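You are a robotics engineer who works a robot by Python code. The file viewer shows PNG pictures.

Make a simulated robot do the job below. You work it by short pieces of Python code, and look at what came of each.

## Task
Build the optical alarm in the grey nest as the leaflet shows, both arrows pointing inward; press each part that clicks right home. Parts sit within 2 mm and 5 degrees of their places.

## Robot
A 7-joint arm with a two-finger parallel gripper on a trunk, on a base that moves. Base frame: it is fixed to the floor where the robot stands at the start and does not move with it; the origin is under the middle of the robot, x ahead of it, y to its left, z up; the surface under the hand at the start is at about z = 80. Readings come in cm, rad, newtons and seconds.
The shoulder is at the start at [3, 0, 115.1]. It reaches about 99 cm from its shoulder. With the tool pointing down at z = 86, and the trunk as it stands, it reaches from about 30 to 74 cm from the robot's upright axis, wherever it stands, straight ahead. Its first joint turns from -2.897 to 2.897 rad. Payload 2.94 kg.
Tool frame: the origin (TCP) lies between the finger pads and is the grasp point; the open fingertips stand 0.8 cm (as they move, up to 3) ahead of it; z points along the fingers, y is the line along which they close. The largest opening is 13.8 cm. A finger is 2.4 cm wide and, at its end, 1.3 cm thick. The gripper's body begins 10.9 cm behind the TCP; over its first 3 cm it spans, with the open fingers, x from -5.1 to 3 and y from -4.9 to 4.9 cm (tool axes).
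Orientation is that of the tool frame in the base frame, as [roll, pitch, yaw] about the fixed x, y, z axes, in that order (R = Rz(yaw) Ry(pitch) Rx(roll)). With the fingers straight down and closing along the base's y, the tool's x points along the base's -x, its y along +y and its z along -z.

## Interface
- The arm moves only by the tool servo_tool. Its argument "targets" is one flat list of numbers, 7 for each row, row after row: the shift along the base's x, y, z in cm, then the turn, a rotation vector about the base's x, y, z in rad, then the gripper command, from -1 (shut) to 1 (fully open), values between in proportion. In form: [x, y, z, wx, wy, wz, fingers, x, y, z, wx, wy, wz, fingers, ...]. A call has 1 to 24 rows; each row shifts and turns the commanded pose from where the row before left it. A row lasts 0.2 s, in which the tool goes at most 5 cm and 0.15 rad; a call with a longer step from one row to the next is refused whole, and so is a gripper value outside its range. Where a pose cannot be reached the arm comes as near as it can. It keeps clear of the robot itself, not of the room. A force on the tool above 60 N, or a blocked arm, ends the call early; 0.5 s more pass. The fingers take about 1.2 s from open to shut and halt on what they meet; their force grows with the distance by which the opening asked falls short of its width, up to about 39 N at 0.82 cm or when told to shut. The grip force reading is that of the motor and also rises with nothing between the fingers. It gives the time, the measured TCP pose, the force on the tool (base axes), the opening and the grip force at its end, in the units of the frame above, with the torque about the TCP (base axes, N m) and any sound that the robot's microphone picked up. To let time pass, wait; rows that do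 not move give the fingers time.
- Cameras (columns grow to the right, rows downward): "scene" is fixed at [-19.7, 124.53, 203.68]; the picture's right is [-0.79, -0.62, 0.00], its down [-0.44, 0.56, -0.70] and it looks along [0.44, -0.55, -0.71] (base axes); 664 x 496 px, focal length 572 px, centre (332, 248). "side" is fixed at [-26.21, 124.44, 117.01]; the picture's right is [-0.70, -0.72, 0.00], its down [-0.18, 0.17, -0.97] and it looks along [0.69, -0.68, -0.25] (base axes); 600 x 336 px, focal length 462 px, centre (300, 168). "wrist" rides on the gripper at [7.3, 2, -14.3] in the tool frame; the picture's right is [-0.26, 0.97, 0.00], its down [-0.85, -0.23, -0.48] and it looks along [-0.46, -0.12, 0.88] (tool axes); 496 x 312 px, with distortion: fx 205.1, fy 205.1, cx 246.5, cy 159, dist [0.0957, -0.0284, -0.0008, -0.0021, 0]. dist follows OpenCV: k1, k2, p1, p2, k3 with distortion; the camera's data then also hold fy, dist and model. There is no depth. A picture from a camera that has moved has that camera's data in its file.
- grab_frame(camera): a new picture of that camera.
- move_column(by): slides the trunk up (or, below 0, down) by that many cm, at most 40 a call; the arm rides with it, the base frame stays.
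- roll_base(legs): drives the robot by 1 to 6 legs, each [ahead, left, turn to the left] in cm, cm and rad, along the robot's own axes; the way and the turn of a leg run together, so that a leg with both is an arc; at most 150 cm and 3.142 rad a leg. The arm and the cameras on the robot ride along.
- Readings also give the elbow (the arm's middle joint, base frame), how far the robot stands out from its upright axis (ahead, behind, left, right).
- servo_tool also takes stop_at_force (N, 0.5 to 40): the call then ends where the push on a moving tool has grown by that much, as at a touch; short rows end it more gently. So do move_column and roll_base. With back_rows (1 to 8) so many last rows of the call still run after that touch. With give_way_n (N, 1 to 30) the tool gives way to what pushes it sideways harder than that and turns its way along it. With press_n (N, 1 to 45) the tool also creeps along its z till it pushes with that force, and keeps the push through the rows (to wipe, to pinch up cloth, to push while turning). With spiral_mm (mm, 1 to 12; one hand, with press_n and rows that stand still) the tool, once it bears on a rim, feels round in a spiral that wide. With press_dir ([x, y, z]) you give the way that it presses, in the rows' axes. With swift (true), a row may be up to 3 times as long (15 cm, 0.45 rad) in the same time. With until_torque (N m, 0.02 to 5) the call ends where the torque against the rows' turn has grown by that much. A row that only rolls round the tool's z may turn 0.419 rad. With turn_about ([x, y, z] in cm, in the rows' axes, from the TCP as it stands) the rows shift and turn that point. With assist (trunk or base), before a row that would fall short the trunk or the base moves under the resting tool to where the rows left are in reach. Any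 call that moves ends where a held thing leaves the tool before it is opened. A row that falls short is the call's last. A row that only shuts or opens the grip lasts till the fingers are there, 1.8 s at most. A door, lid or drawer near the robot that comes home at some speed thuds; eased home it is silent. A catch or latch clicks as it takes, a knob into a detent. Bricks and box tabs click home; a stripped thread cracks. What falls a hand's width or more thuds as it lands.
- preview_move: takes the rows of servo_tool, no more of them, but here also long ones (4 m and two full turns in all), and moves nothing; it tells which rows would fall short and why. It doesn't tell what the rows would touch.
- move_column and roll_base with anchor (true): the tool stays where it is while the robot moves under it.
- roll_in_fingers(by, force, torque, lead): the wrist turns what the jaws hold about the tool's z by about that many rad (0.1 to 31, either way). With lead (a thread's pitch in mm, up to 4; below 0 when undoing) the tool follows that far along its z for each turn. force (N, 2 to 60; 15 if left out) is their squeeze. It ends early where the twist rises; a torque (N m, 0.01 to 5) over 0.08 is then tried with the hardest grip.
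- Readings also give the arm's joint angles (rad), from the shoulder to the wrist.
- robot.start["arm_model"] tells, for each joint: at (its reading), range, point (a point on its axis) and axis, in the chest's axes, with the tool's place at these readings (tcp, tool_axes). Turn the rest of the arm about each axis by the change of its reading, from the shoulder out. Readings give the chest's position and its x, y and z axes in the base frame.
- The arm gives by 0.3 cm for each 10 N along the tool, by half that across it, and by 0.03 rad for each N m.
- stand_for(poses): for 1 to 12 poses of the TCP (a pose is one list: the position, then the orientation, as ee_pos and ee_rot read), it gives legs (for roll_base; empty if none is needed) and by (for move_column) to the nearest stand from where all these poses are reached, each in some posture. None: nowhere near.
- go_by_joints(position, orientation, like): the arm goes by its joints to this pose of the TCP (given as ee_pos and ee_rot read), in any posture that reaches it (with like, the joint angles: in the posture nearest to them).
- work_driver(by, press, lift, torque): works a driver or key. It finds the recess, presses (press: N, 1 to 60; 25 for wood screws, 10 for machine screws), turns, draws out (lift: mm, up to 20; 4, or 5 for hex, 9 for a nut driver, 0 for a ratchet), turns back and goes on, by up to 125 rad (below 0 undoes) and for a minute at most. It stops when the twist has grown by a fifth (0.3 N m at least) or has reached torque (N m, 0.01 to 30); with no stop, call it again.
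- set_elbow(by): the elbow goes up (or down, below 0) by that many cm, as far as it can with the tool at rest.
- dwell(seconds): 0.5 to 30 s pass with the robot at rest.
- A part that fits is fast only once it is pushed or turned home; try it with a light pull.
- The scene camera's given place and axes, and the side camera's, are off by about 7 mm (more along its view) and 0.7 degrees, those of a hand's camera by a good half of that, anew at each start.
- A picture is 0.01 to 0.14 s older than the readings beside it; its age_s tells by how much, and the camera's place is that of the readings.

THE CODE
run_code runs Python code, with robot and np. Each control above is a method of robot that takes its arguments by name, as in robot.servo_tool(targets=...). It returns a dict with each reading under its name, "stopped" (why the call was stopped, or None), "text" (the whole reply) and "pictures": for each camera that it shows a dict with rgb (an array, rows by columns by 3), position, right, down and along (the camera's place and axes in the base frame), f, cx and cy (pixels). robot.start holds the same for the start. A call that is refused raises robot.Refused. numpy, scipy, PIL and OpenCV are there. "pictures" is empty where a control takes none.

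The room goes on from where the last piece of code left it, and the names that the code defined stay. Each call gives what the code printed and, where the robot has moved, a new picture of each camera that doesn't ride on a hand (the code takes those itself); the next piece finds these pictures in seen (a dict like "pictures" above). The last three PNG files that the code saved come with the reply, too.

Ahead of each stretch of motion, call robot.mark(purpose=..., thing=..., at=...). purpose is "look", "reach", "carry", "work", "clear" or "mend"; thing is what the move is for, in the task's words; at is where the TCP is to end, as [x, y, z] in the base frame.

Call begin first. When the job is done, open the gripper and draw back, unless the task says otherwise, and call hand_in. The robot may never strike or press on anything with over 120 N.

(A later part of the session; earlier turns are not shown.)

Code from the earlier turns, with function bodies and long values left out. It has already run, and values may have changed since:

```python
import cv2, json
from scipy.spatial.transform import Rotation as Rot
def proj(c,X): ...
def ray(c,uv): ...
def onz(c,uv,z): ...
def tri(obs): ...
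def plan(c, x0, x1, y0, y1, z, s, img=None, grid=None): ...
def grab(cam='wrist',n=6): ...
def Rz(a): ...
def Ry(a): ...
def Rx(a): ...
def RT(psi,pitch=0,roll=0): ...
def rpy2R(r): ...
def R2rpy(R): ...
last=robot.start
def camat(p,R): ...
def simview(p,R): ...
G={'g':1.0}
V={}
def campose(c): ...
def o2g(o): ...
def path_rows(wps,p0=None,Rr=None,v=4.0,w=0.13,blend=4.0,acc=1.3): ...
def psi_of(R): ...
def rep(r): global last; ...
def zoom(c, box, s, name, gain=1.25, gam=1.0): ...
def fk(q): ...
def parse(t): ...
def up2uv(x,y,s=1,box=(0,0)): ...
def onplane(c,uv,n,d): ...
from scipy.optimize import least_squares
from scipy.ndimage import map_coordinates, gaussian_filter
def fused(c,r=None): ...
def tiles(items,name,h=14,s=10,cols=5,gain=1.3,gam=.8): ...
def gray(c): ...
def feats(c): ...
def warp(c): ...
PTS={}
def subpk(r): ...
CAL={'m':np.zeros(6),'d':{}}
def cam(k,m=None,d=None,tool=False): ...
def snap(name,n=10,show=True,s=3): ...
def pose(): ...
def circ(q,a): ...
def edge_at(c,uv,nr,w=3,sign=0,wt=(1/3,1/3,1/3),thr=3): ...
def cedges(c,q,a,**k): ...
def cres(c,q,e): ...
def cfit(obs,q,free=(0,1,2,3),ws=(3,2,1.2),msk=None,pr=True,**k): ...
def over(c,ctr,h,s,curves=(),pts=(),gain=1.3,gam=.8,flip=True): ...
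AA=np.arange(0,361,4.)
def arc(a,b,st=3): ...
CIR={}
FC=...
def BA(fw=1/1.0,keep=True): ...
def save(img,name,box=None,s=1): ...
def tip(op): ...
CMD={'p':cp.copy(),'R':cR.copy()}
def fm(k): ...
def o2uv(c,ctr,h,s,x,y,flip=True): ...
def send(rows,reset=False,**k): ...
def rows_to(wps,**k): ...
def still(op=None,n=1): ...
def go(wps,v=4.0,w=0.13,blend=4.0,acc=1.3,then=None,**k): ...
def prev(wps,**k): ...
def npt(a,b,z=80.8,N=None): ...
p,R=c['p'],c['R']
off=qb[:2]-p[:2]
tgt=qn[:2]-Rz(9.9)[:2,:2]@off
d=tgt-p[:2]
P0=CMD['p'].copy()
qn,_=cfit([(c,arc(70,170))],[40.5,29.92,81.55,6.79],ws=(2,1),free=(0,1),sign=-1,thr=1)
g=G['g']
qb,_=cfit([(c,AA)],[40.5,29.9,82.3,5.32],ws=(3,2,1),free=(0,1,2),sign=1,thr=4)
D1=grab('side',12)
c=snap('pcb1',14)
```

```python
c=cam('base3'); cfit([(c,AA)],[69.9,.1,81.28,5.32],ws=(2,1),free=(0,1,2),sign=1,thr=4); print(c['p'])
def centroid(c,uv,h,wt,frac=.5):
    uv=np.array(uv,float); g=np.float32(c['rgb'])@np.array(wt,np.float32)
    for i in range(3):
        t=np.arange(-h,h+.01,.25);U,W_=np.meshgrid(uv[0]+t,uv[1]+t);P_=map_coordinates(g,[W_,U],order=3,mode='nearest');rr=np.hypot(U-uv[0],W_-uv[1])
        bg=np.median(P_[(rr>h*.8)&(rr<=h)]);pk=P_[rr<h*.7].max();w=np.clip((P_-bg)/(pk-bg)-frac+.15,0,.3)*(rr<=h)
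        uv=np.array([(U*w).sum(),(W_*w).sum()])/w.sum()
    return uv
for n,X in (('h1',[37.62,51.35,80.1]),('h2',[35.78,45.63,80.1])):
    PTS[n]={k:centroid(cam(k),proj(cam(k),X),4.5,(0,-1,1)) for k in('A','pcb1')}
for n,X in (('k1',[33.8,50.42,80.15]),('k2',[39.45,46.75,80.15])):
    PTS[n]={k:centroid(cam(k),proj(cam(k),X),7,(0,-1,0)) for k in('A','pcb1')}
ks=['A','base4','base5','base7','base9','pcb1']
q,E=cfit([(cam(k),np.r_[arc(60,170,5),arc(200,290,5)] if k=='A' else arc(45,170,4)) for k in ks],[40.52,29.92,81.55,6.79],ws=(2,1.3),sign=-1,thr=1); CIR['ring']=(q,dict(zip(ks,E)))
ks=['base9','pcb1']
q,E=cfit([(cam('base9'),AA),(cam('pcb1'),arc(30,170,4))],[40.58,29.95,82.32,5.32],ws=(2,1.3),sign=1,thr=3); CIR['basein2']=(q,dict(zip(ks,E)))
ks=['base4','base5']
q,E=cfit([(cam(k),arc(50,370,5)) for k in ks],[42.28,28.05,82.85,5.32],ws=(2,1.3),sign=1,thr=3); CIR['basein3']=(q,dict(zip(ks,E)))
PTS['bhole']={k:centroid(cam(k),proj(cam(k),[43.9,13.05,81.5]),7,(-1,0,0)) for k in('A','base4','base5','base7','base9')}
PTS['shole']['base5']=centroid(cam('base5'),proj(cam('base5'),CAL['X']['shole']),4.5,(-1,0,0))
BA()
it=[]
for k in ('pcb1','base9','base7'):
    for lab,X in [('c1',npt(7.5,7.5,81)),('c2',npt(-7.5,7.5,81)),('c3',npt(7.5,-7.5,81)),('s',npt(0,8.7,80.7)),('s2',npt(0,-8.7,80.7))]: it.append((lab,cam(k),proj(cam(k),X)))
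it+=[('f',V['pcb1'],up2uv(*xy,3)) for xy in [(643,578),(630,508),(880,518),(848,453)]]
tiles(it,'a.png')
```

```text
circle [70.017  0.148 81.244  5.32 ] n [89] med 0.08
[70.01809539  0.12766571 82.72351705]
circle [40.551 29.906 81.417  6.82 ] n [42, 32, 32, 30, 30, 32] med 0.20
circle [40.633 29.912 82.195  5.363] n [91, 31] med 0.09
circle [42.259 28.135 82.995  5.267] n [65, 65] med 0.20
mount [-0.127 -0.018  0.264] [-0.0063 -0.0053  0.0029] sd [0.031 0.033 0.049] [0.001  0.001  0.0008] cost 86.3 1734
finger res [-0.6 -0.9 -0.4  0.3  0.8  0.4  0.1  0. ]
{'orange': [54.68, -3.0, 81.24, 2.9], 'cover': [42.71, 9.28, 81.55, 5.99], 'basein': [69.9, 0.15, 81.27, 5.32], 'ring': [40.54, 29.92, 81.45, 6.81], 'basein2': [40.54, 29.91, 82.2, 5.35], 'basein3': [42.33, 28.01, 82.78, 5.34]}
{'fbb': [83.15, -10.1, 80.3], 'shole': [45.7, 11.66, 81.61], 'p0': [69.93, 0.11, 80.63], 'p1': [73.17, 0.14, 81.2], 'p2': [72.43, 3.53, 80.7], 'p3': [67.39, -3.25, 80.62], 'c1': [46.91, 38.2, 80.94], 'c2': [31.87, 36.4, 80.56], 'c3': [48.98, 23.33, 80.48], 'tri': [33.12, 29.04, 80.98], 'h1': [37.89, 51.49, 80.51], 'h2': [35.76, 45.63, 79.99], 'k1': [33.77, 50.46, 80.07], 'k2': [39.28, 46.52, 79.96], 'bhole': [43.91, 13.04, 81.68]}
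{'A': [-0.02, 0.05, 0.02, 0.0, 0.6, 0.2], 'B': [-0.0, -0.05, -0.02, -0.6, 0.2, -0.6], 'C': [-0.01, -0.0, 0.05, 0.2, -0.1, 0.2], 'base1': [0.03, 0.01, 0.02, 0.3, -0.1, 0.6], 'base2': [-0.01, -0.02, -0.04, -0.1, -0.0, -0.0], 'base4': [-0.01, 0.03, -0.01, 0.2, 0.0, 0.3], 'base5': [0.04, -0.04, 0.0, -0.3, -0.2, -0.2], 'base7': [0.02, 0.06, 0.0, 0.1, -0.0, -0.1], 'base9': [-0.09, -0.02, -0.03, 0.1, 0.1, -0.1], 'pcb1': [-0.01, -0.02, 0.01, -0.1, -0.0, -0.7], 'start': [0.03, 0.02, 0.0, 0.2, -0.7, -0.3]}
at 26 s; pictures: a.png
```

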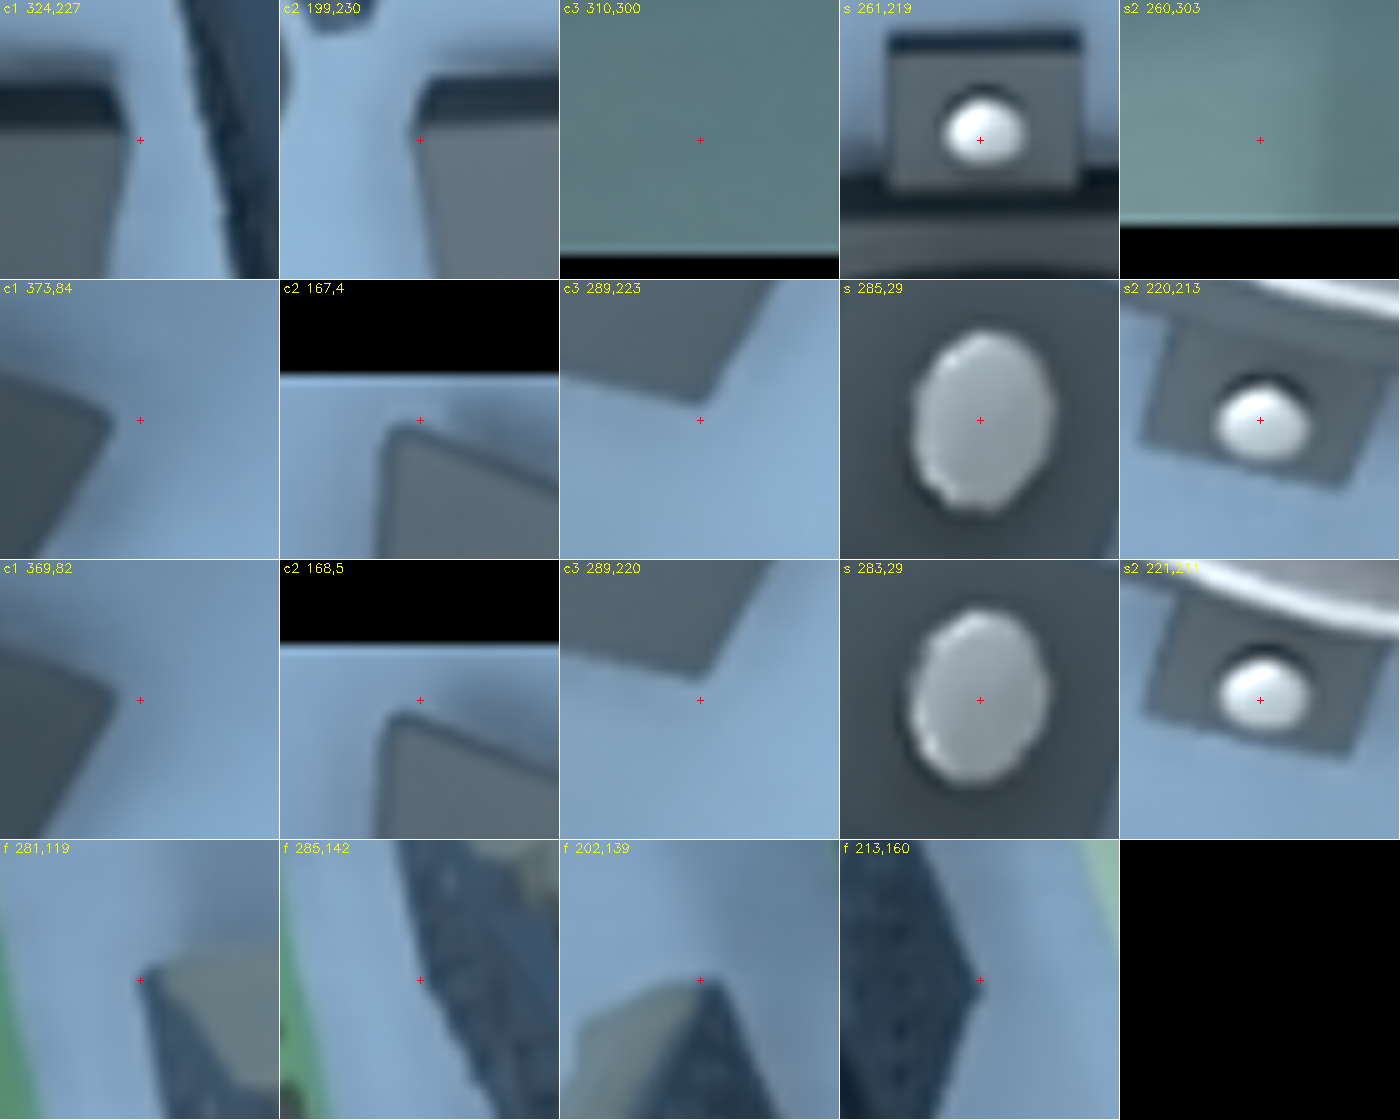

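```python
for n in('h1','h2','k2','c2'): PTS.pop(n)
PTS['c1'].update(pcb1=(323.0,225.9),base9=(370.8,84.1),base7=(367.1,81.5))
PTS['c3'].update(base9=(289.7,221.8),base7=(289.6,218.3))
PTS['c2']={'A':(272.3,16.2),'pcb1':(198.1,228.5)}
for n,X,hs in (('s1',npt(0,8.7,80.7),dict(A=6.5,base4=11,base7=13,base9=13,pcb1=6.5)),('s2',npt(0,-8.7,80.7),dict(A=6.5,base7=6.5,base9=6.5))):
    PTS[n]={k:centroid(cam(k),proj(cam(k),X),h,(1,0,-.5),frac=.35) for k,h in hs.items()}
FC+=[([1.2,3.41,2.88],(280.8,117.9)),([1.2,-3.41,2.88],(203.9,138.4)),([-1.2,-3.41,2.88],(213.6,160.9)),([1.2,5.34,2.13],(307.6,114.3)),([-1.2,5.34,2.13],(309.4,141.3)),([1.2,-5.34,2.13],(181,147)),([-1.2,-5.34,2.13],(192,170.5))]
BA(.7)
def xf(q,X):  # q: x,y,z,yaw[,rx,ry]
    R=Rz(q[3])
    if len(q)>4: R=Rot.from_rotvec([q[4],q[5],0]).as_matrix()@R
    return np.asarray(X,float)@R.T+np.asarray(q[:3])
def seg(a,b,n,m=.12):
    a=np.array(a,float);b=np.array(b,float);t=np.linspace(m,1-m,n)[:,None];return a+t*(b-a),np.repeat([(b-a)/np.linalg.norm(b-a)],n,0)
def carc(cx,cy,z,r,a):
    a=np.asarray(a,float);return circ([cx,cy,z,r],a),np.stack([-np.sin(np.radians(a)),np.cos(np.radians(a)),0*a],1)
def cat(L): return np.vstack([l[0] for l in L]),np.vstack([l[1] for l in L])
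def mfit(obs,x,free,ws=(3,1.5,1),pr=True,prior=None):
    """obs: (cam, fn(x)->(points,tangents ccw from above), kwargs for edge_at)"""
    x=np.array(x,float);free=list(free)
    def pn(c,fn,x):
        X,T=fn(x);uv=proj(c,X);t=proj(c,X+.01*T)-uv;t/=np.linalg.norm(t,axis=1,keepdims=True);return uv,np.stack([-t[:,1],t[:,0]],1)
    for w in ws:
        E=[edge_at(c,*pn(c,fn,x),w=w,**k) for c,fn,k in obs]
        def f(y):
            xx=x.copy();xx[free]=y;r=[]
            for (c,fn,k),(e,ok) in zip(obs,E):
                uv,n=pn(c,fn,xx);r.append(((e-uv)*n).sum(1)[ok])
            return np.concatenate(r)
        s_=least_squares(f,x[free],loss='cauchy',f_scale=.3);x[free]=s_.x
    if pr: print('fit',x.round(3).tolist(),'n',[int(ok.sum()) for e,ok in E],'med %.2f'%np.median(abs(s_.fun)))
    return x,[e[ok] for e,ok in E]
def place(q,m): return xf(q,m[0]),xf([0,0,0,*q[3:]],m[1])
def octo(a,b,ch): return [(a,-b+ch),(a,b-ch),(a-ch,b),(-a+ch,b),(-a,b-ch),(-a,-b+ch),(-a+ch,-b),(a-ch,-b),(a,-b+ch)]
def pcbm(x):
    o=octo(*x[4:7]);return place(x[:4],cat([seg((*o[i],0),(*o[i+1],0),n) for i,n in enumerate([20,4,8,4,20,4,8,4])]))
kw=dict(wt=(0,1,-1),sign=-1,thr=4)
xp,E=mfit([(cam(k),pcbm,kw) for k in('pcb1','A')],[36.55,48.8,80.1,20.8,2.4,5,.9],range(7))
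qd,Ed=cfit([(cam('pcb1'),arc(190,380)),(cam('A'),arc(0,170))],[36.55,48.8,80.4,1.75],ws=(2,1),sign=1,wt=(0,1,0))
def oplan(c,q,a0,a1,b0,b1,z,s,gain=1.6,grid=.5,curves=()):
    A,B=np.meshgrid(a1-(np.arange(int((a1-a0)*s))+.5)/s,b1-(np.arange(int((b1-b0)*s))+.5)/s,indexing='ij')
    uv=proj(c,xf(q,np.stack([A,B,0*A+z],-1))).astype(np.float32)
    im=np.uint8(np.clip(cv2.remap(np.float32(c['rgb']),uv[...,0],uv[...,1],cv2.INTER_CUBIC)*gain,0,255))
    if grid:
      for a in np.arange(np.ceil(a0/grid)*grid,a1,grid):
        for b in np.arange(np.ceil(b0/grid)*grid,b1,grid): cv2.circle(im,(int((b1-b)*s),int((a1-a)*s)),1,(255,255,0),-1)
        if a%1==0: cv2.putText(im,'%g'%a,(2,int((a1-a)*s)+4),0,.45,(255,255,0),1)
      for b in np.arange(np.ceil(b0),b1): cv2.putText(im,'%g'%b,(int((b1-b)*s)-5,12),0,.45,(255,255,0),1)
    for X in curves:
        X=np.asarray(X);cv2.polylines(im,[np.int32(np.stack([(b1-X[:,1])*s-.5,(a1-X[:,0])*s-.5],1)*16)],False,(255,0,255),1,cv2.LINE_AA,4)
    return im
save(np.vstack([oplan(cam('pcb1'),xp[:4],-2.75,2.75,-5.5,5.5,z,120) for z in (0.05,qd[2]-xp[2])]),'a.png')
qb=CIR['basein2'][0]
save(np.vstack([oplan(cam('base9'),[*qb[:3],6.85],-2.75,2.75,-5.5,5.5,-.63,120,gain=1.1),oplan(cam('A'),xp[:4],-2.75,2.75,-5.5,5.5,.05,120)]),'b.png')
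```

```text
mount [-0.13  -0.024  0.275] [-0.0064 -0.0052  0.0029] sd [0.03  0.032 0.048] [0.001  0.001  0.0008] cost 68.8 1762
finger res [-0.5 -0.9 -0.3  0.3  0.8  0.4  0.1  0.1 -0.6  0.2  0.5 -0.2  0.   0.1
 -2.   0.2 -0.3 -0.1  0.5  0.   0.5 -0.6]
{'orange': [54.69, -3.01, 81.23, 2.9], 'cover': [42.71, 9.28, 81.54, 5.99], 'basein': [69.9, 0.14, 81.26, 5.32], 'ring': [40.54, 29.92, 81.45, 6.81], 'basein2': [40.53, 29.92, 82.2, 5.34], 'basein3': [42.33, 28.01, 82.77, 5.34]}
{'fbb': [83.14, -10.1, 80.3], 'shole': [45.7, 11.66, 81.6], 'p0': [69.94, 0.11, 80.63], 'p1': [73.18, 0.14, 81.2], 'p2': [72.43, 3.53, 80.69], 'p3': [67.39, -3.25, 80.62], 'c1': [47.01, 38.22, 80.75], 'c3': [48.88, 23.44, 80.74], 'tri': [33.13, 29.05, 81.01], 'k1': [33.77, 50.46, 80.07], 'bhole': [43.92, 13.02, 81.66], 'c2': [31.92, 36.38, 80.71], 's1': [39.44, 38.58, 80.6], 's2': [41.56, 21.25, 80.59]}
{'A': [-0.01, 0.06, 0.02, 0.0, 0.6, -0.1], 'B': [-0.01, -0.05, -0.02, -0.6, 0.2, -0.6], 'C': [-0.01, -0.0, 0.05, 0.2, -0.0, 0.2], 'base1': [0.02, 0.0, 0.02, 0.2, -0.0, 0.6], 'base2': [-0.02, -0.02, -0.03, -0.1, -0.0, -0.1], 'base4': [-0.01, 0.03, -0.01, 0.3, -0.1, 0.4], 'base5': [0.05, -0.04, 0.01, -0.2, -0.2, -0.1], 'base7': [0.02, 0.06, -0.01, 0.2, 0.0, -0.1], 'base9': [-0.1, -0.02, -0.05, -0.0, 0.2, 0.1], 'pcb1': [-0.01, -0.02, 0.02, -0.2, -0.1, -0.5], 'start': [0.04, 0.02, 0.0, 0.2, -0.7, -0.3]}
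fit [36.541, 48.799, 80.036, 20.761, 2.5, 5.007, 0.902] n [72, 71] med 0.10
circle [36.546 48.807 80.456  1.777] n [64, 57] med 0.01
at 26 s; pictures: a.png, b.png
```

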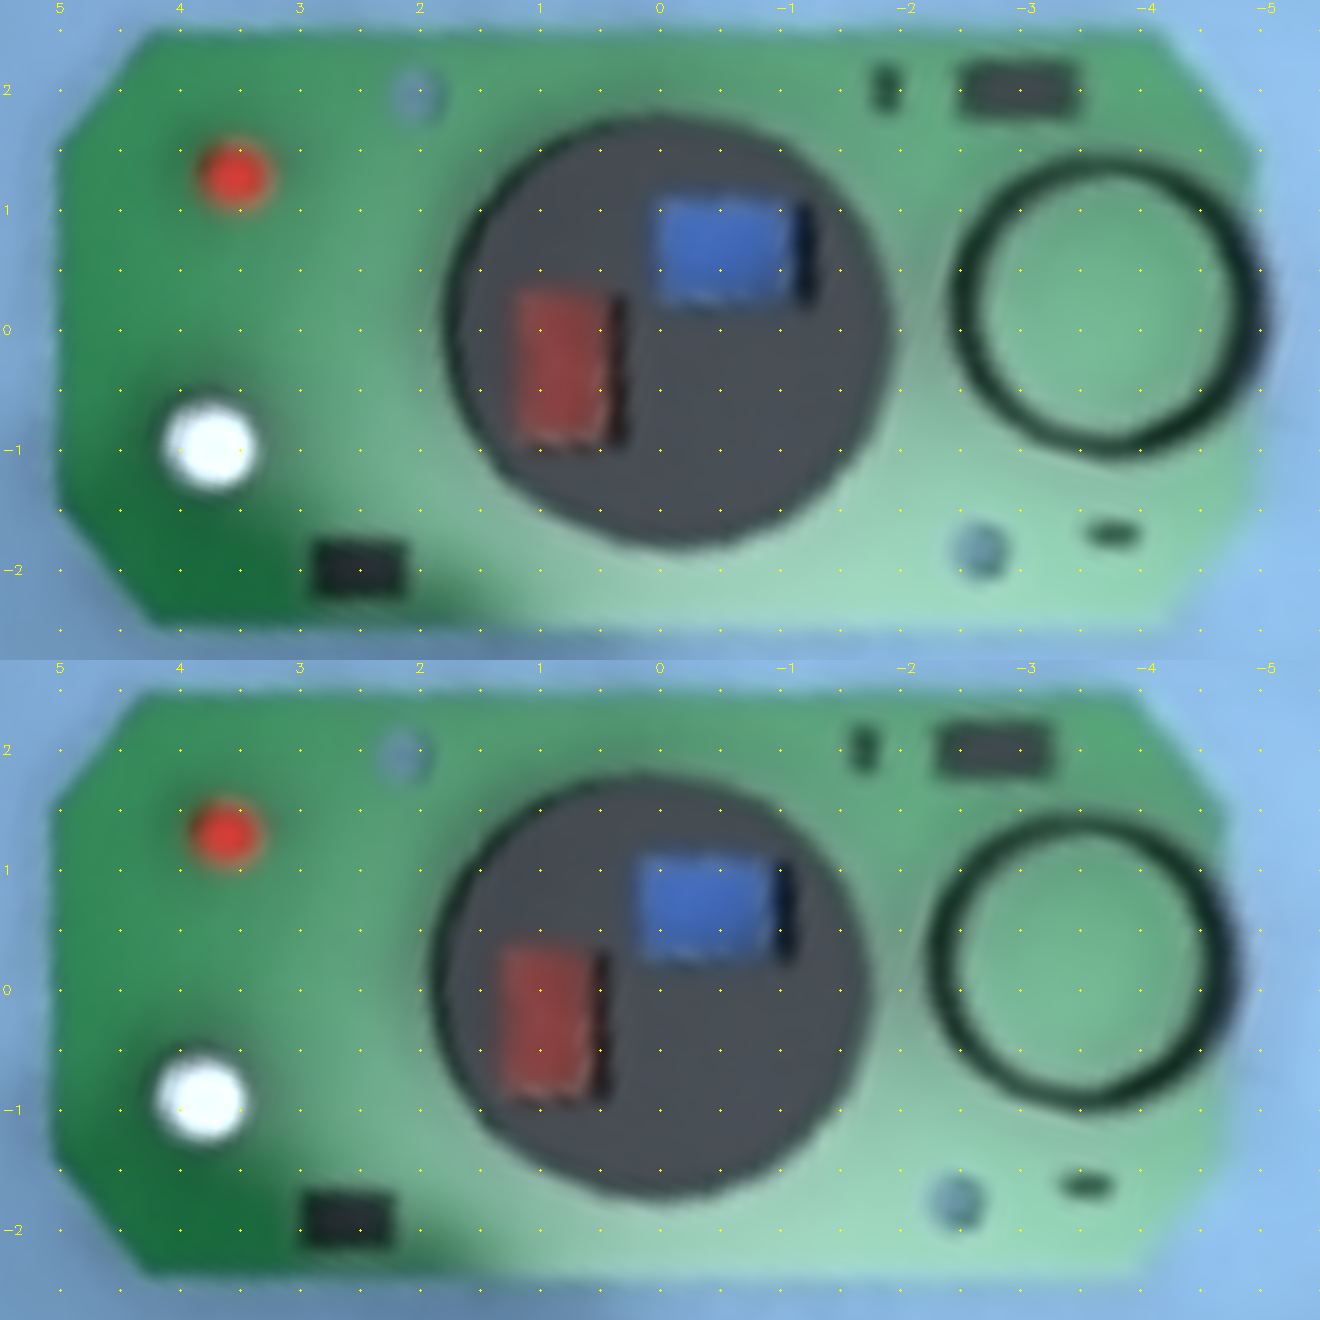

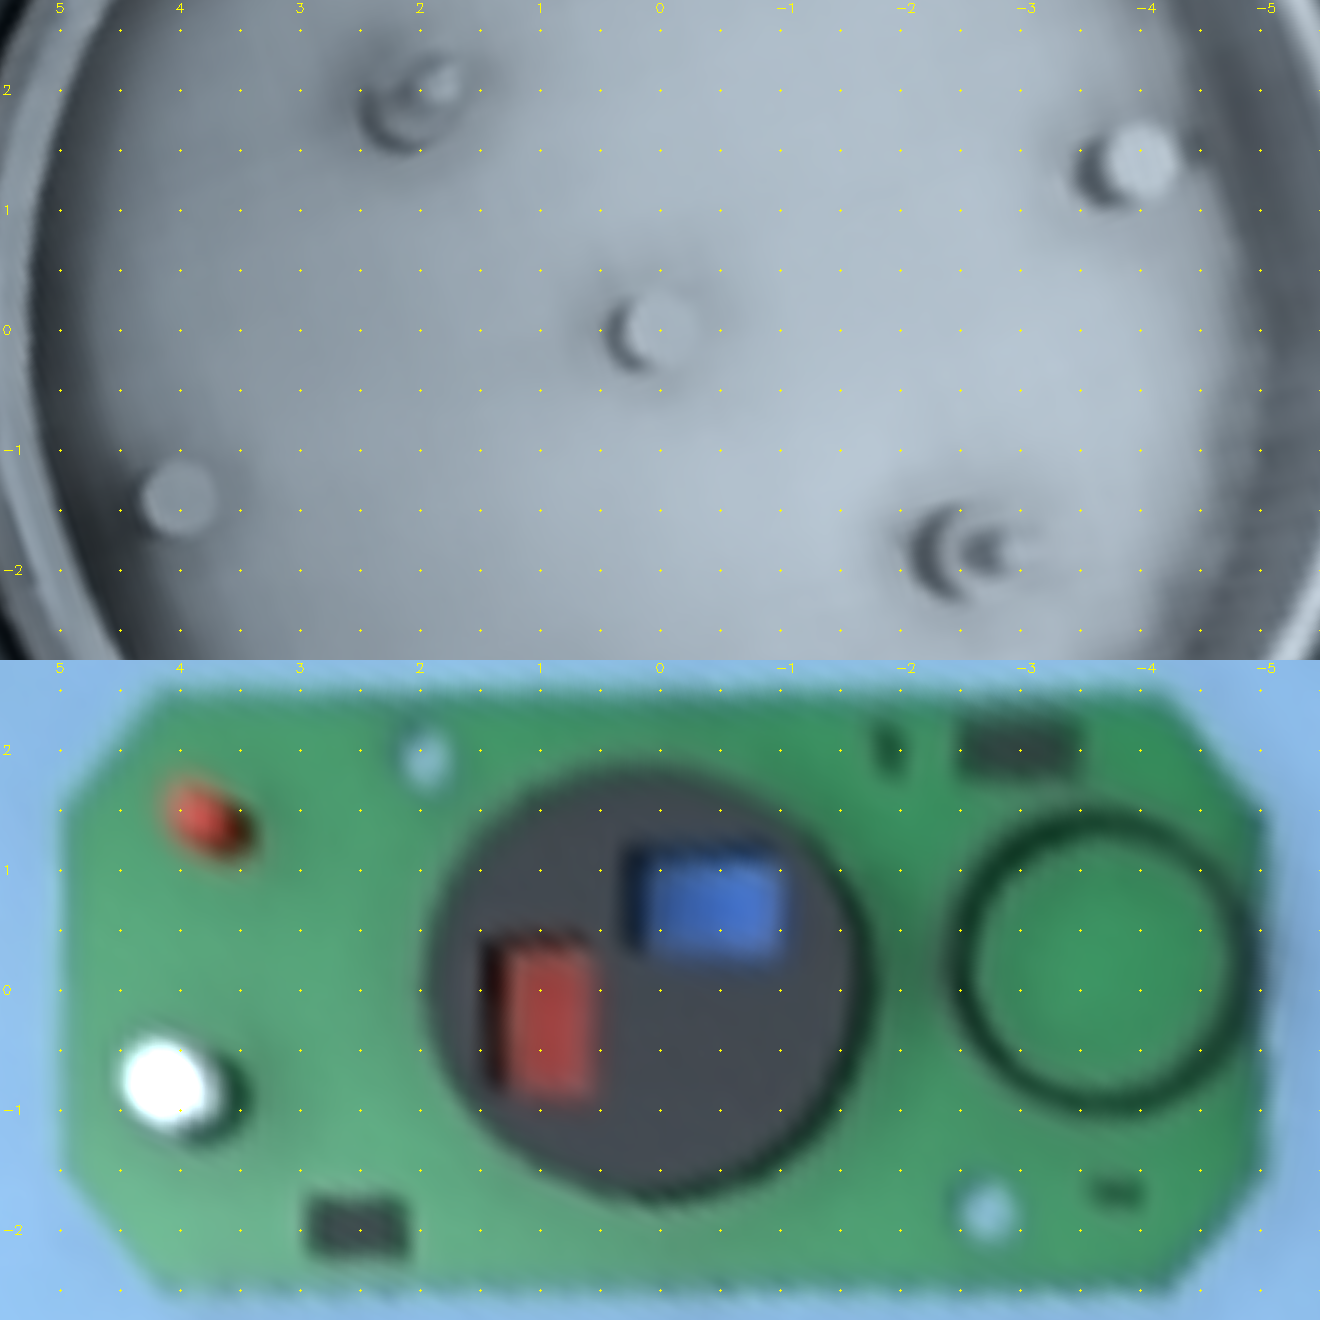

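```python
robot.mark(purpose='reach',thing='green circuit board',at=[36.54,48.8,82.95])
tp=np.array([36.54-.08,48.80-.1,83.4])
go([(tp,RT(-69.3),5.7)],v=1.5,acc=.7)
g=G['g']; send([[0,0,-.12,0,0,0,g]]*6,stop_at_force=3)
c=snap('pcb2',show=False)
xq,E=mfit([(c,pcbm,kw)],xp,range(4))
```

```text
t 27.2 stop None | p [36.43 48.74 83.29] read [36.44, 48.75, 83.28] psi -69.08 z [ 4.0e-04  1.5e-03 -1.0e+00] F [0.6, -0.1, 0.0] T [-0.03, -0.01, 0.0] op 5.71 gf 0.1 
  q [-1.049, 0.976, -0.126, 1.375, 0.148, 0.799, 2.079]
  > joints allow a turn about the tool's z of: [1.396, -5.76]
  meas-cmd [-0.03  0.04 -0.11] [ 0.0015 -0.0004  0.0039]
t 29.0 stop stopped in row 6: the force on the tool changed by as much as was asked; the commanded pose now lies on the row's line, as far along as the tool got | p [36.38 48.71 82.98] read [36.36, 48.67, 82.88] psi -69.05 z [-6.0e-04  1.1e-03 -1.0e+00] F [0.3, -0.1, 0.2] T [-0.02, 0.01, 0.02] op 5.71 gf 0.1 
  q [-1.049, 0.983, -0.126, 1.374, 0.148, 0.794, 2.079]
  > joints allow a turn about the tool's z of: [1.396, -5.76]
  > stopped in row 6: the force on the tool changed by as much as was asked; the commanded pose now lies on the row's line, as far along as the tool got
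  meas-cmd [-0.08  0.01  0.3 ] [0.0011 0.0006 0.0043]
fit [36.533, 48.776, 80.088, 20.704, 2.5, 5.007, 0.902] n [72] med 0.10
at 29 s; pictures: scene, side
```

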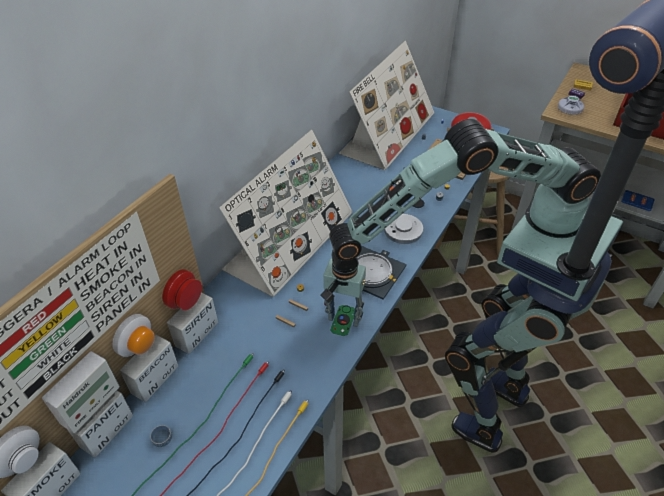

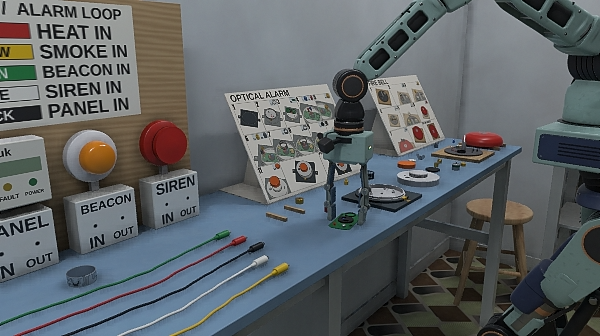

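```python
CMD['p']=np.array([tp[0],tp[1],82.97]);CMD['R']=RT(-69.3)
def send(rows,reset=False,**k):
    rows=np.asarray(rows,float)
    for i in range(0,len(rows),24):
        rr=rows[i:i+24]
        r=robot.servo_tool(targets=[float(x) for x in rr.ravel()],**k); G['g']=float(rr[-1,6])
        n=len(rr)
        if r['stopped']:
            import re; m=re.search(r'row (\d+)',r['stopped']); n=int(m.group(1)) if m else n
        for x in rr[:n]: CMD['p']=CMD['p']+x[:3]; CMD['R']=Rot.from_rotvec(x[3:6]).as_matrix()@CMD['R']
        if r['stopped']: G['g']=float(rr[n-1,6]); break
    rep(r); p,R=pose()
    print('  meas-cmd',(p-CMD['p']).round(2),Rot.from_matrix(R@CMD['R'].T).as_rotvec().round(4))
    if r['stopped'] and "row's line" in r['stopped'] and np.linalg.norm(rr[n-1,:3])>0:
        u=rr[n-1,:3]/np.linalg.norm(rr[n-1,:3]); CMD['p']=CMD['p']+u*((p-CMD['p'])@u)
    elif r['stopped'] or reset: CMD['p'],CMD['R']=p,R
    return r
def inhand(c,x):
    return np.r_[(c['R'].T@(np.array(x[:3])-c['p'])).round(3),round(x[3]-psi_of(c['R']),2)]
g=G['g']
send(np.vstack([[[.06,.02,-.12,0,0,0,g]],still(),still(4.4,2)]))
c=snap('pcb3',show=False); xq,E=mfit([(c,pcbm,kw)],xp,range(4)); print(inhand(c,xq))
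assert 4.6<last['opening']<5.1
robot.mark(purpose='carry',thing='green circuit board onto the base pins',at=[40.53,29.92,84.6])
go([(CMD['p']+[0,0,1.5],None)],v=1,acc=.4)
c=snap('pcb4'); x0=xq.copy();x0[2]+=1.4; xq,E=mfit([(c,pcbm,kw)],x0,range(4)); print(inhand(c,xq))
D1=grab('side',12); save(cv2.resize(D1['rgb'][185:240,305:390]*1.4,None,fx=15,fy=15,interpolation=cv2.INTER_CUBIC),'c.png')
```

```text
t 30.6 stop None | p [36.57 48.71 83.11] read [36.5, 48.72, 83.11] psi -69.12 z [ 0.0047  0.0046 -1.    ] F [-1.2, 0.2, 5.8] T [0.03, -0.14, 0.0] op 4.23 gf 2.9 
  q [-1.051, 0.981, -0.129, 1.375, 0.148, 0.789, 2.08]
  > mean force: [-1.13, -0.35, 5.79]
  > joints allow a turn about the tool's z of: [1.396, -5.76]
  meas-cmd [ 0.05 -0.01  0.26] [ 0.0046 -0.0047  0.0032]
fit [36.843, 48.814, 80.036, 20.353, 2.5, 5.007, 0.902] n [56] med 0.11
[-5.000e-03  2.740e-01  3.077e+00  8.947e+01]
Traceback (most recent call last):
  File "code27", line 24, in <module>
    assert 4.6<last['opening']<5.1
           ^^^^^^^^^^^^^^^^^^^^^^^
AssertionError
at 31 s; pictures: scene, side
```

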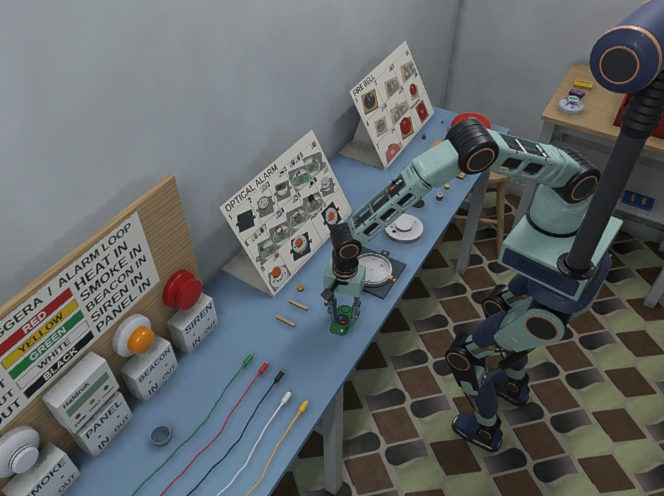

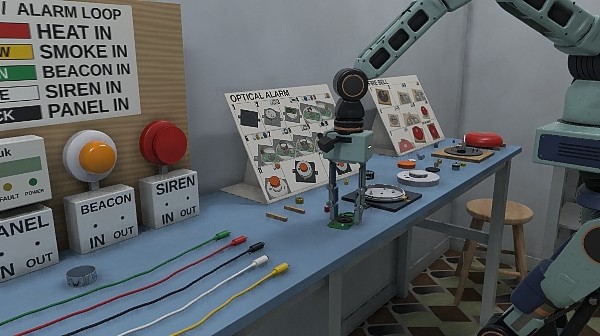

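```python
ims=[]
for k in('pcb2','pcb3'):
    c=cam(k,tool=True); o=V[k]['op']/2; t=tip(2*o)
    cur=[np.array([[1.2,s*o,t-2],[1.2,s*o,t],[-1.2,s*o,t],[-1.2,s*o,t-2]]) for s in(1,-1)]
    ims.append(np.vstack([over(c,[0,0,3],50,7,gain=1.7),over(c,[0,0,3],50,7,cur,gain=1.7)]))
save(np.hstack(ims),'a.png')
D1=grab('side',12); save(cv2.resize(D1['rgb'][175:240,315:380]*1.6,None,fx=18,fy=18,interpolation=cv2.INTER_CUBIC),'b.png')
c=cam('pcb1',tool=True)
save(np.vstack([np.hstack([over(c,[1.2,s*3.8,2.3],22,16,gain=2) for s in(1,-1)]),np.hstack([over(cam('C',tool=True),[1.2,s*7.3,.3],22,16,gain=1.6) for s in(1,-1)])]),'c.png')
```

```text
at 31 s; pictures: a.png, b.png, c.png
```

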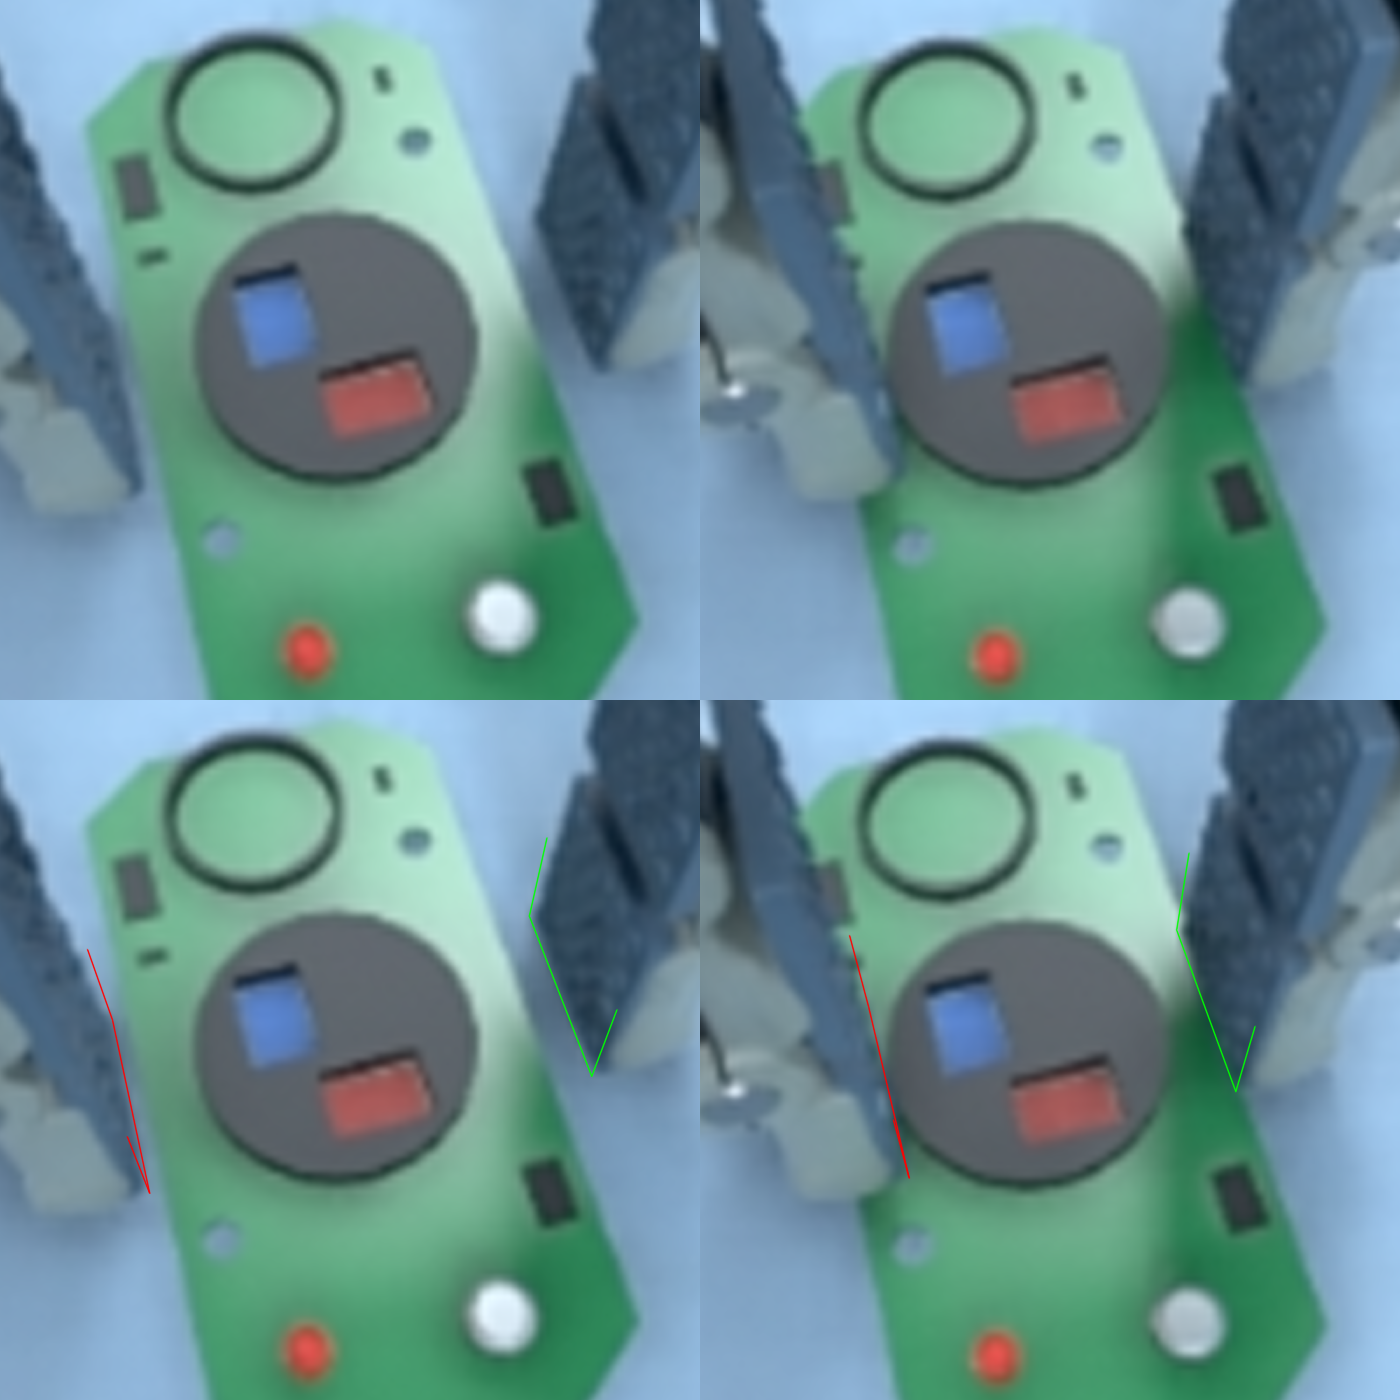

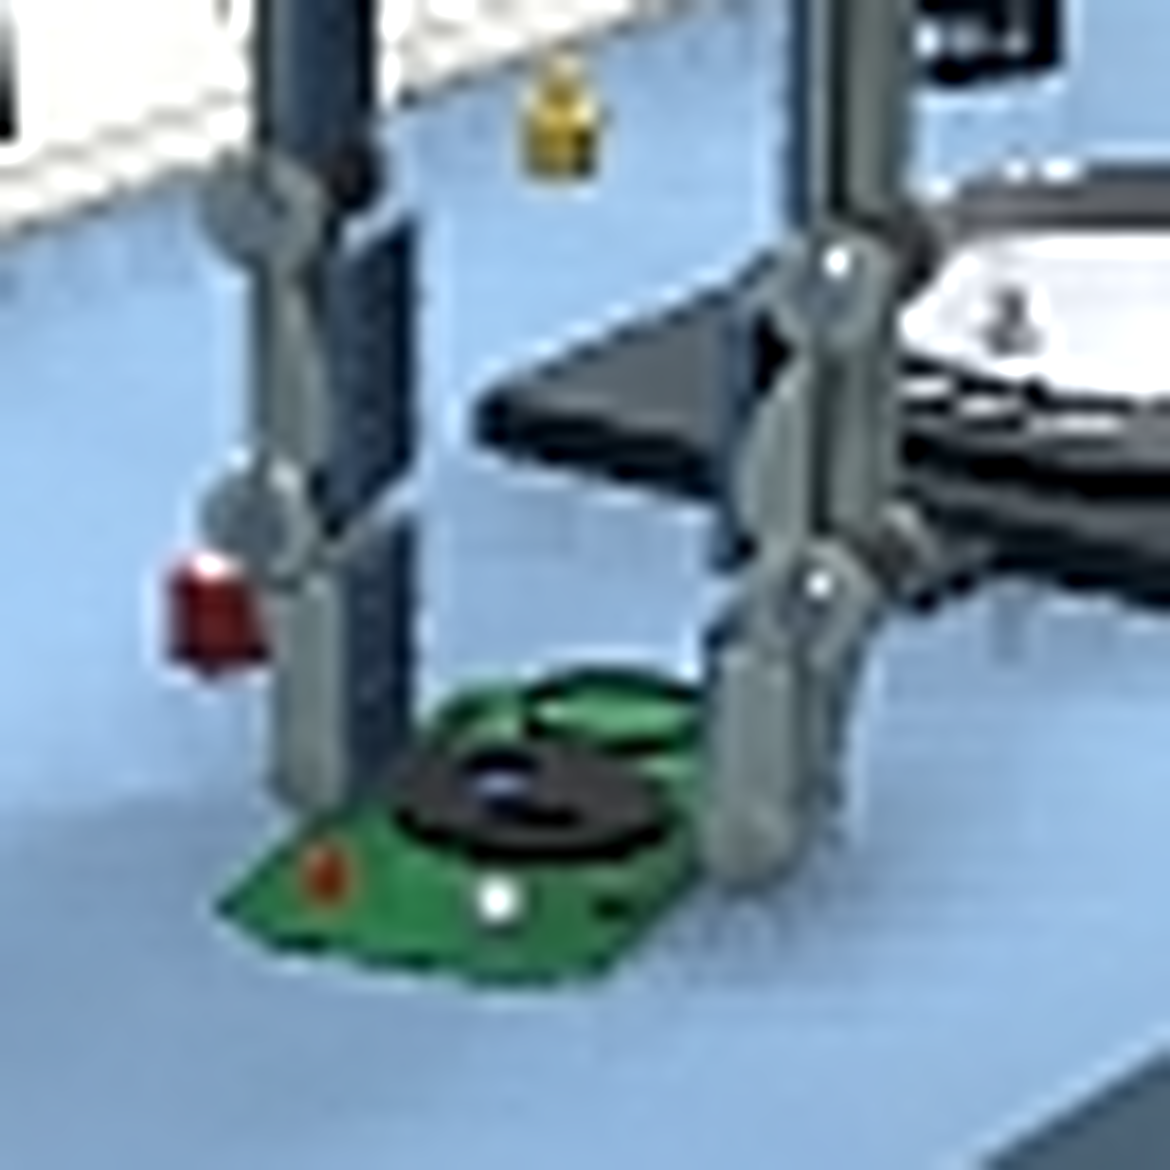

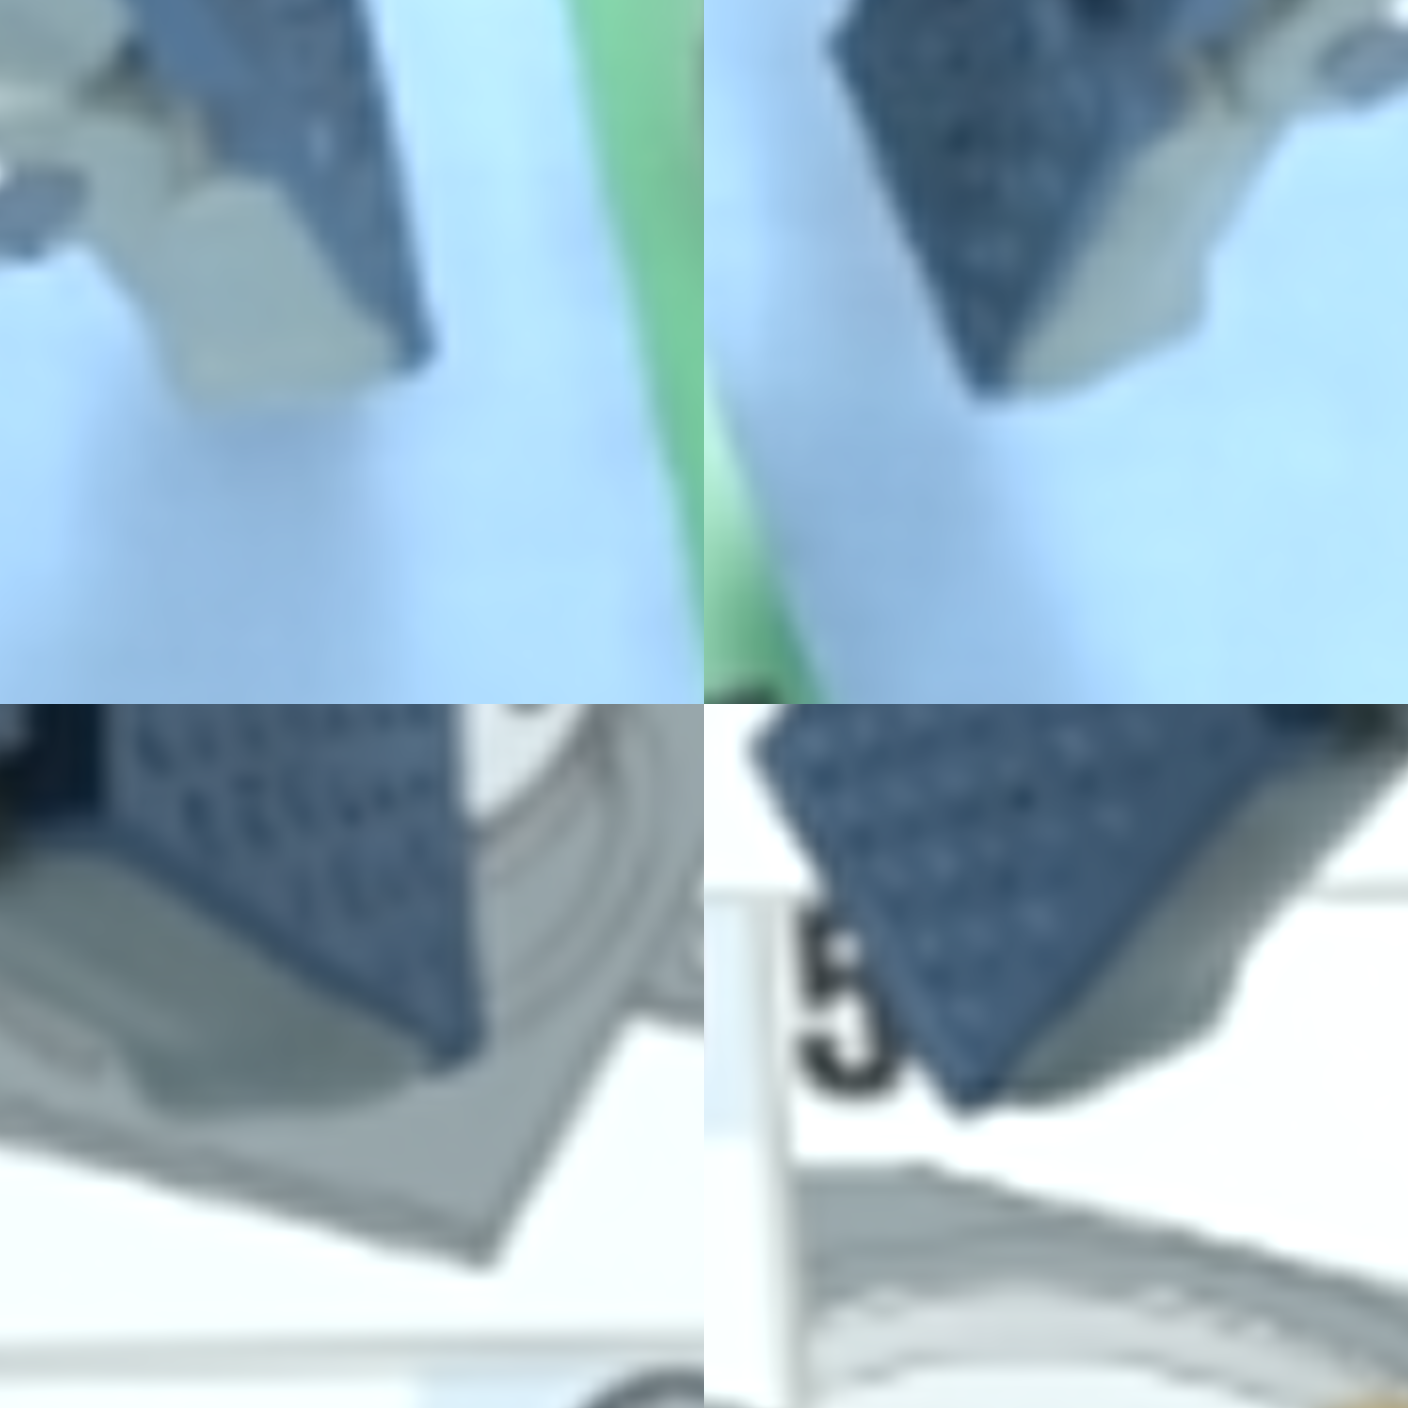

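```python
robot.mark(purpose='mend',thing='green circuit board, by its raised disc',at=[36.84,48.81,83.1])
send(np.array([[.12,.05,.36,0,0,0,o2g(4.4)],[0,0,0,0,0,0,o2g(4.4)],[.18,.06,0,0,0,0,o2g(3.9)],[0,0,0,0,0,0,o2g(3.9)],[0,0,-.2,0,0,0,o2g(3.9)],[0,0,0,0,0,0,o2g(3.9)],[0,0,0,0,0,0,o2g(3.25)],[0,0,0,0,0,0,o2g(3.25)]]))
def pcbm2(x):
    o=octo(*x[4:7]);L=[seg((*o[i],0),(*o[i+1],0),n) for i,n in [(1,5),(2,10),(3,5),(5,5),(6,8)]]
    L+=[seg((2.5,1.8,0),(2.5,4.1,0),8),seg((-2.5,4.1,0),(-2.5,1.5,0),8),seg((-2.5,-2.6,0),(-2.5,-4.1,0),6)]
    return place(x[:4],cat(L))
c=snap('pcb4',show=False); xq,E=mfit([(c,pcbm2,kw)],xq,range(4)); print(inhand(c,xq))
save(over(cam('pcb4',tool=True),[0,0,3],70,7,gain=1.6),'a.png')
np.set_printoptions(suppress=True)
```

```text
t 32.5 stop None | p [36.8  48.83 83.19] read [36.8, 48.82, 83.15] psi -69.06 z [ 0.0034  0.0031 -1.    ] F [0.6, 1.0, 3.0] T [-0.02, 0.06, 0.01] op 3.58 gf 10.6 
  q [-1.045, 0.988, -0.129, 1.358, 0.148, 0.803, 2.077]
  > mean force: [0.62, -0.18, 3.79]
  > joints allow a turn about the tool's z of: [1.396, -5.76]
  meas-cmd [-0.02  0.    0.18] [ 0.0031 -0.0034  0.0041]
fit [36.812, 48.836, 80.06, 20.829, 2.5, 5.007, 0.902] n [55] med 0.10
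[-4.000e-03 -2.000e-03  3.127e+00  8.989e+01]
at 33 s; pictures: scene, side, a.png
```

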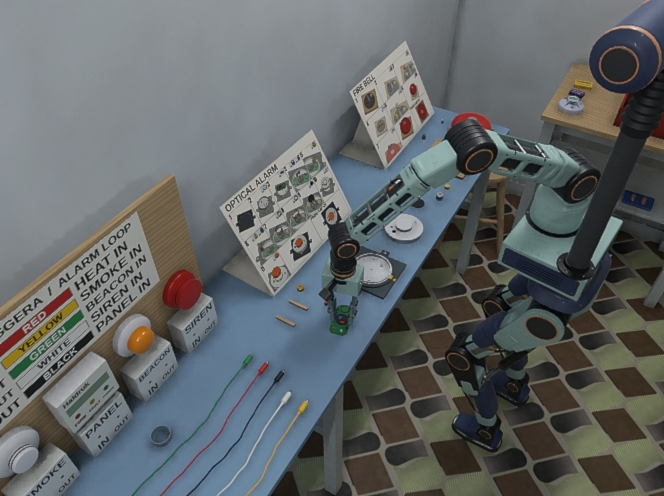

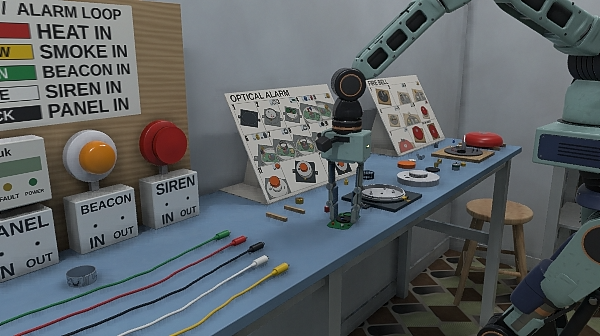

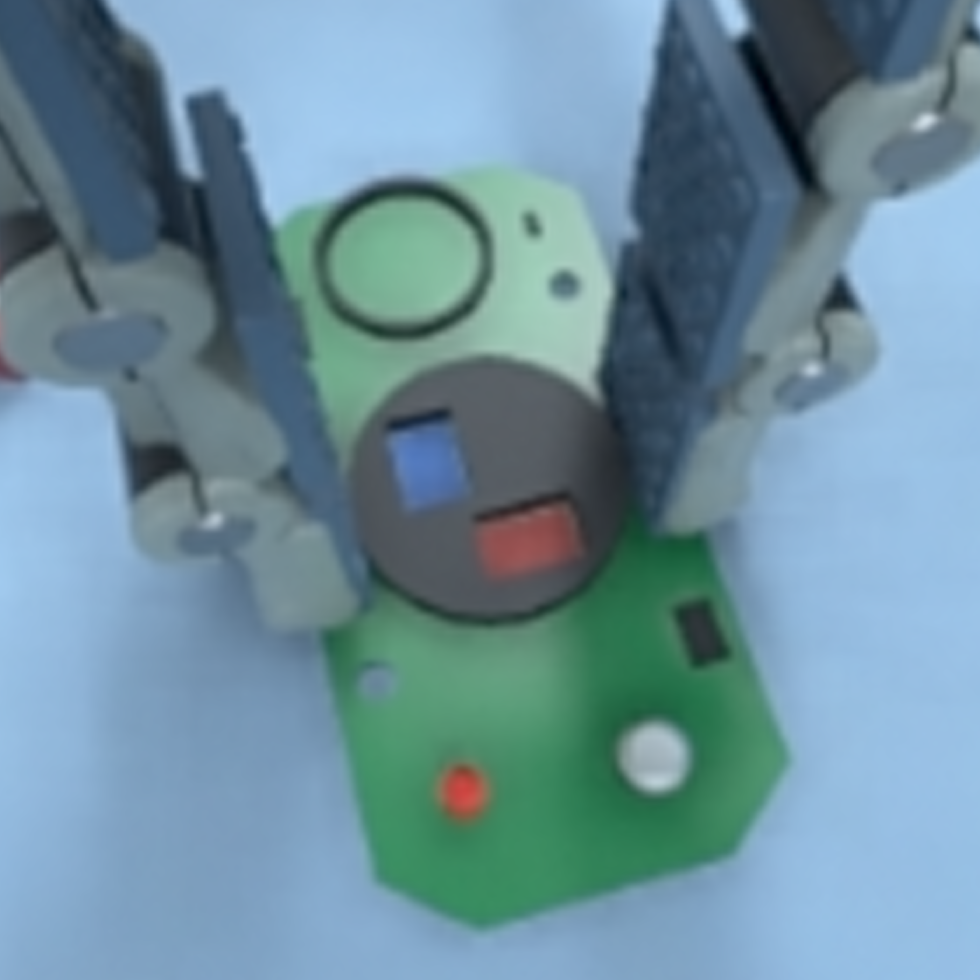

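```python
robot.mark(purpose='carry',thing='green circuit board onto the base pins',at=[40.53,29.92,84.7])
go([(CMD['p']+[0.1,-0.5,2.6],None)],v=1.2,acc=.5)
c=snap('pcb5',show=False); x0=xq.copy();x0[:3]=c['p']-[0,0,3.127]; xq,E=mfit([(c,pcbm2,kw)],x0,range(4)); print(inhand(c,xq))
save(np.hstack([over(cam(k,tool=True),[0,0,3],70,5,gain=1.6) for k in('pcb4','pcb5')]),'a.png')
```

```text
t 33.9 stop None | p [36.9  48.22 85.63] read [36.9, 48.14, 85.69] psi -69.10 z [ 0.0021  0.0022 -1.    ] F [1.1, 0.3, -0.1] T [0.0, 0.01, 0.02] op 3.58 gf 10.4 
  q [-1.045, 0.93, -0.134, 1.391, 0.145, 0.826, 2.07]
  > joints allow a turn about the tool's z of: [1.396, -5.76]
  meas-cmd [-0.02 -0.11  0.02] [ 0.0022 -0.0021  0.0035]
fit [36.911, 48.229, 82.531, 20.788, 2.5, 5.007, 0.902] n [55] med 0.10
[ 0.     0.008  3.1   89.89 ]
at 34 s; pictures: scene, side, a.png
```

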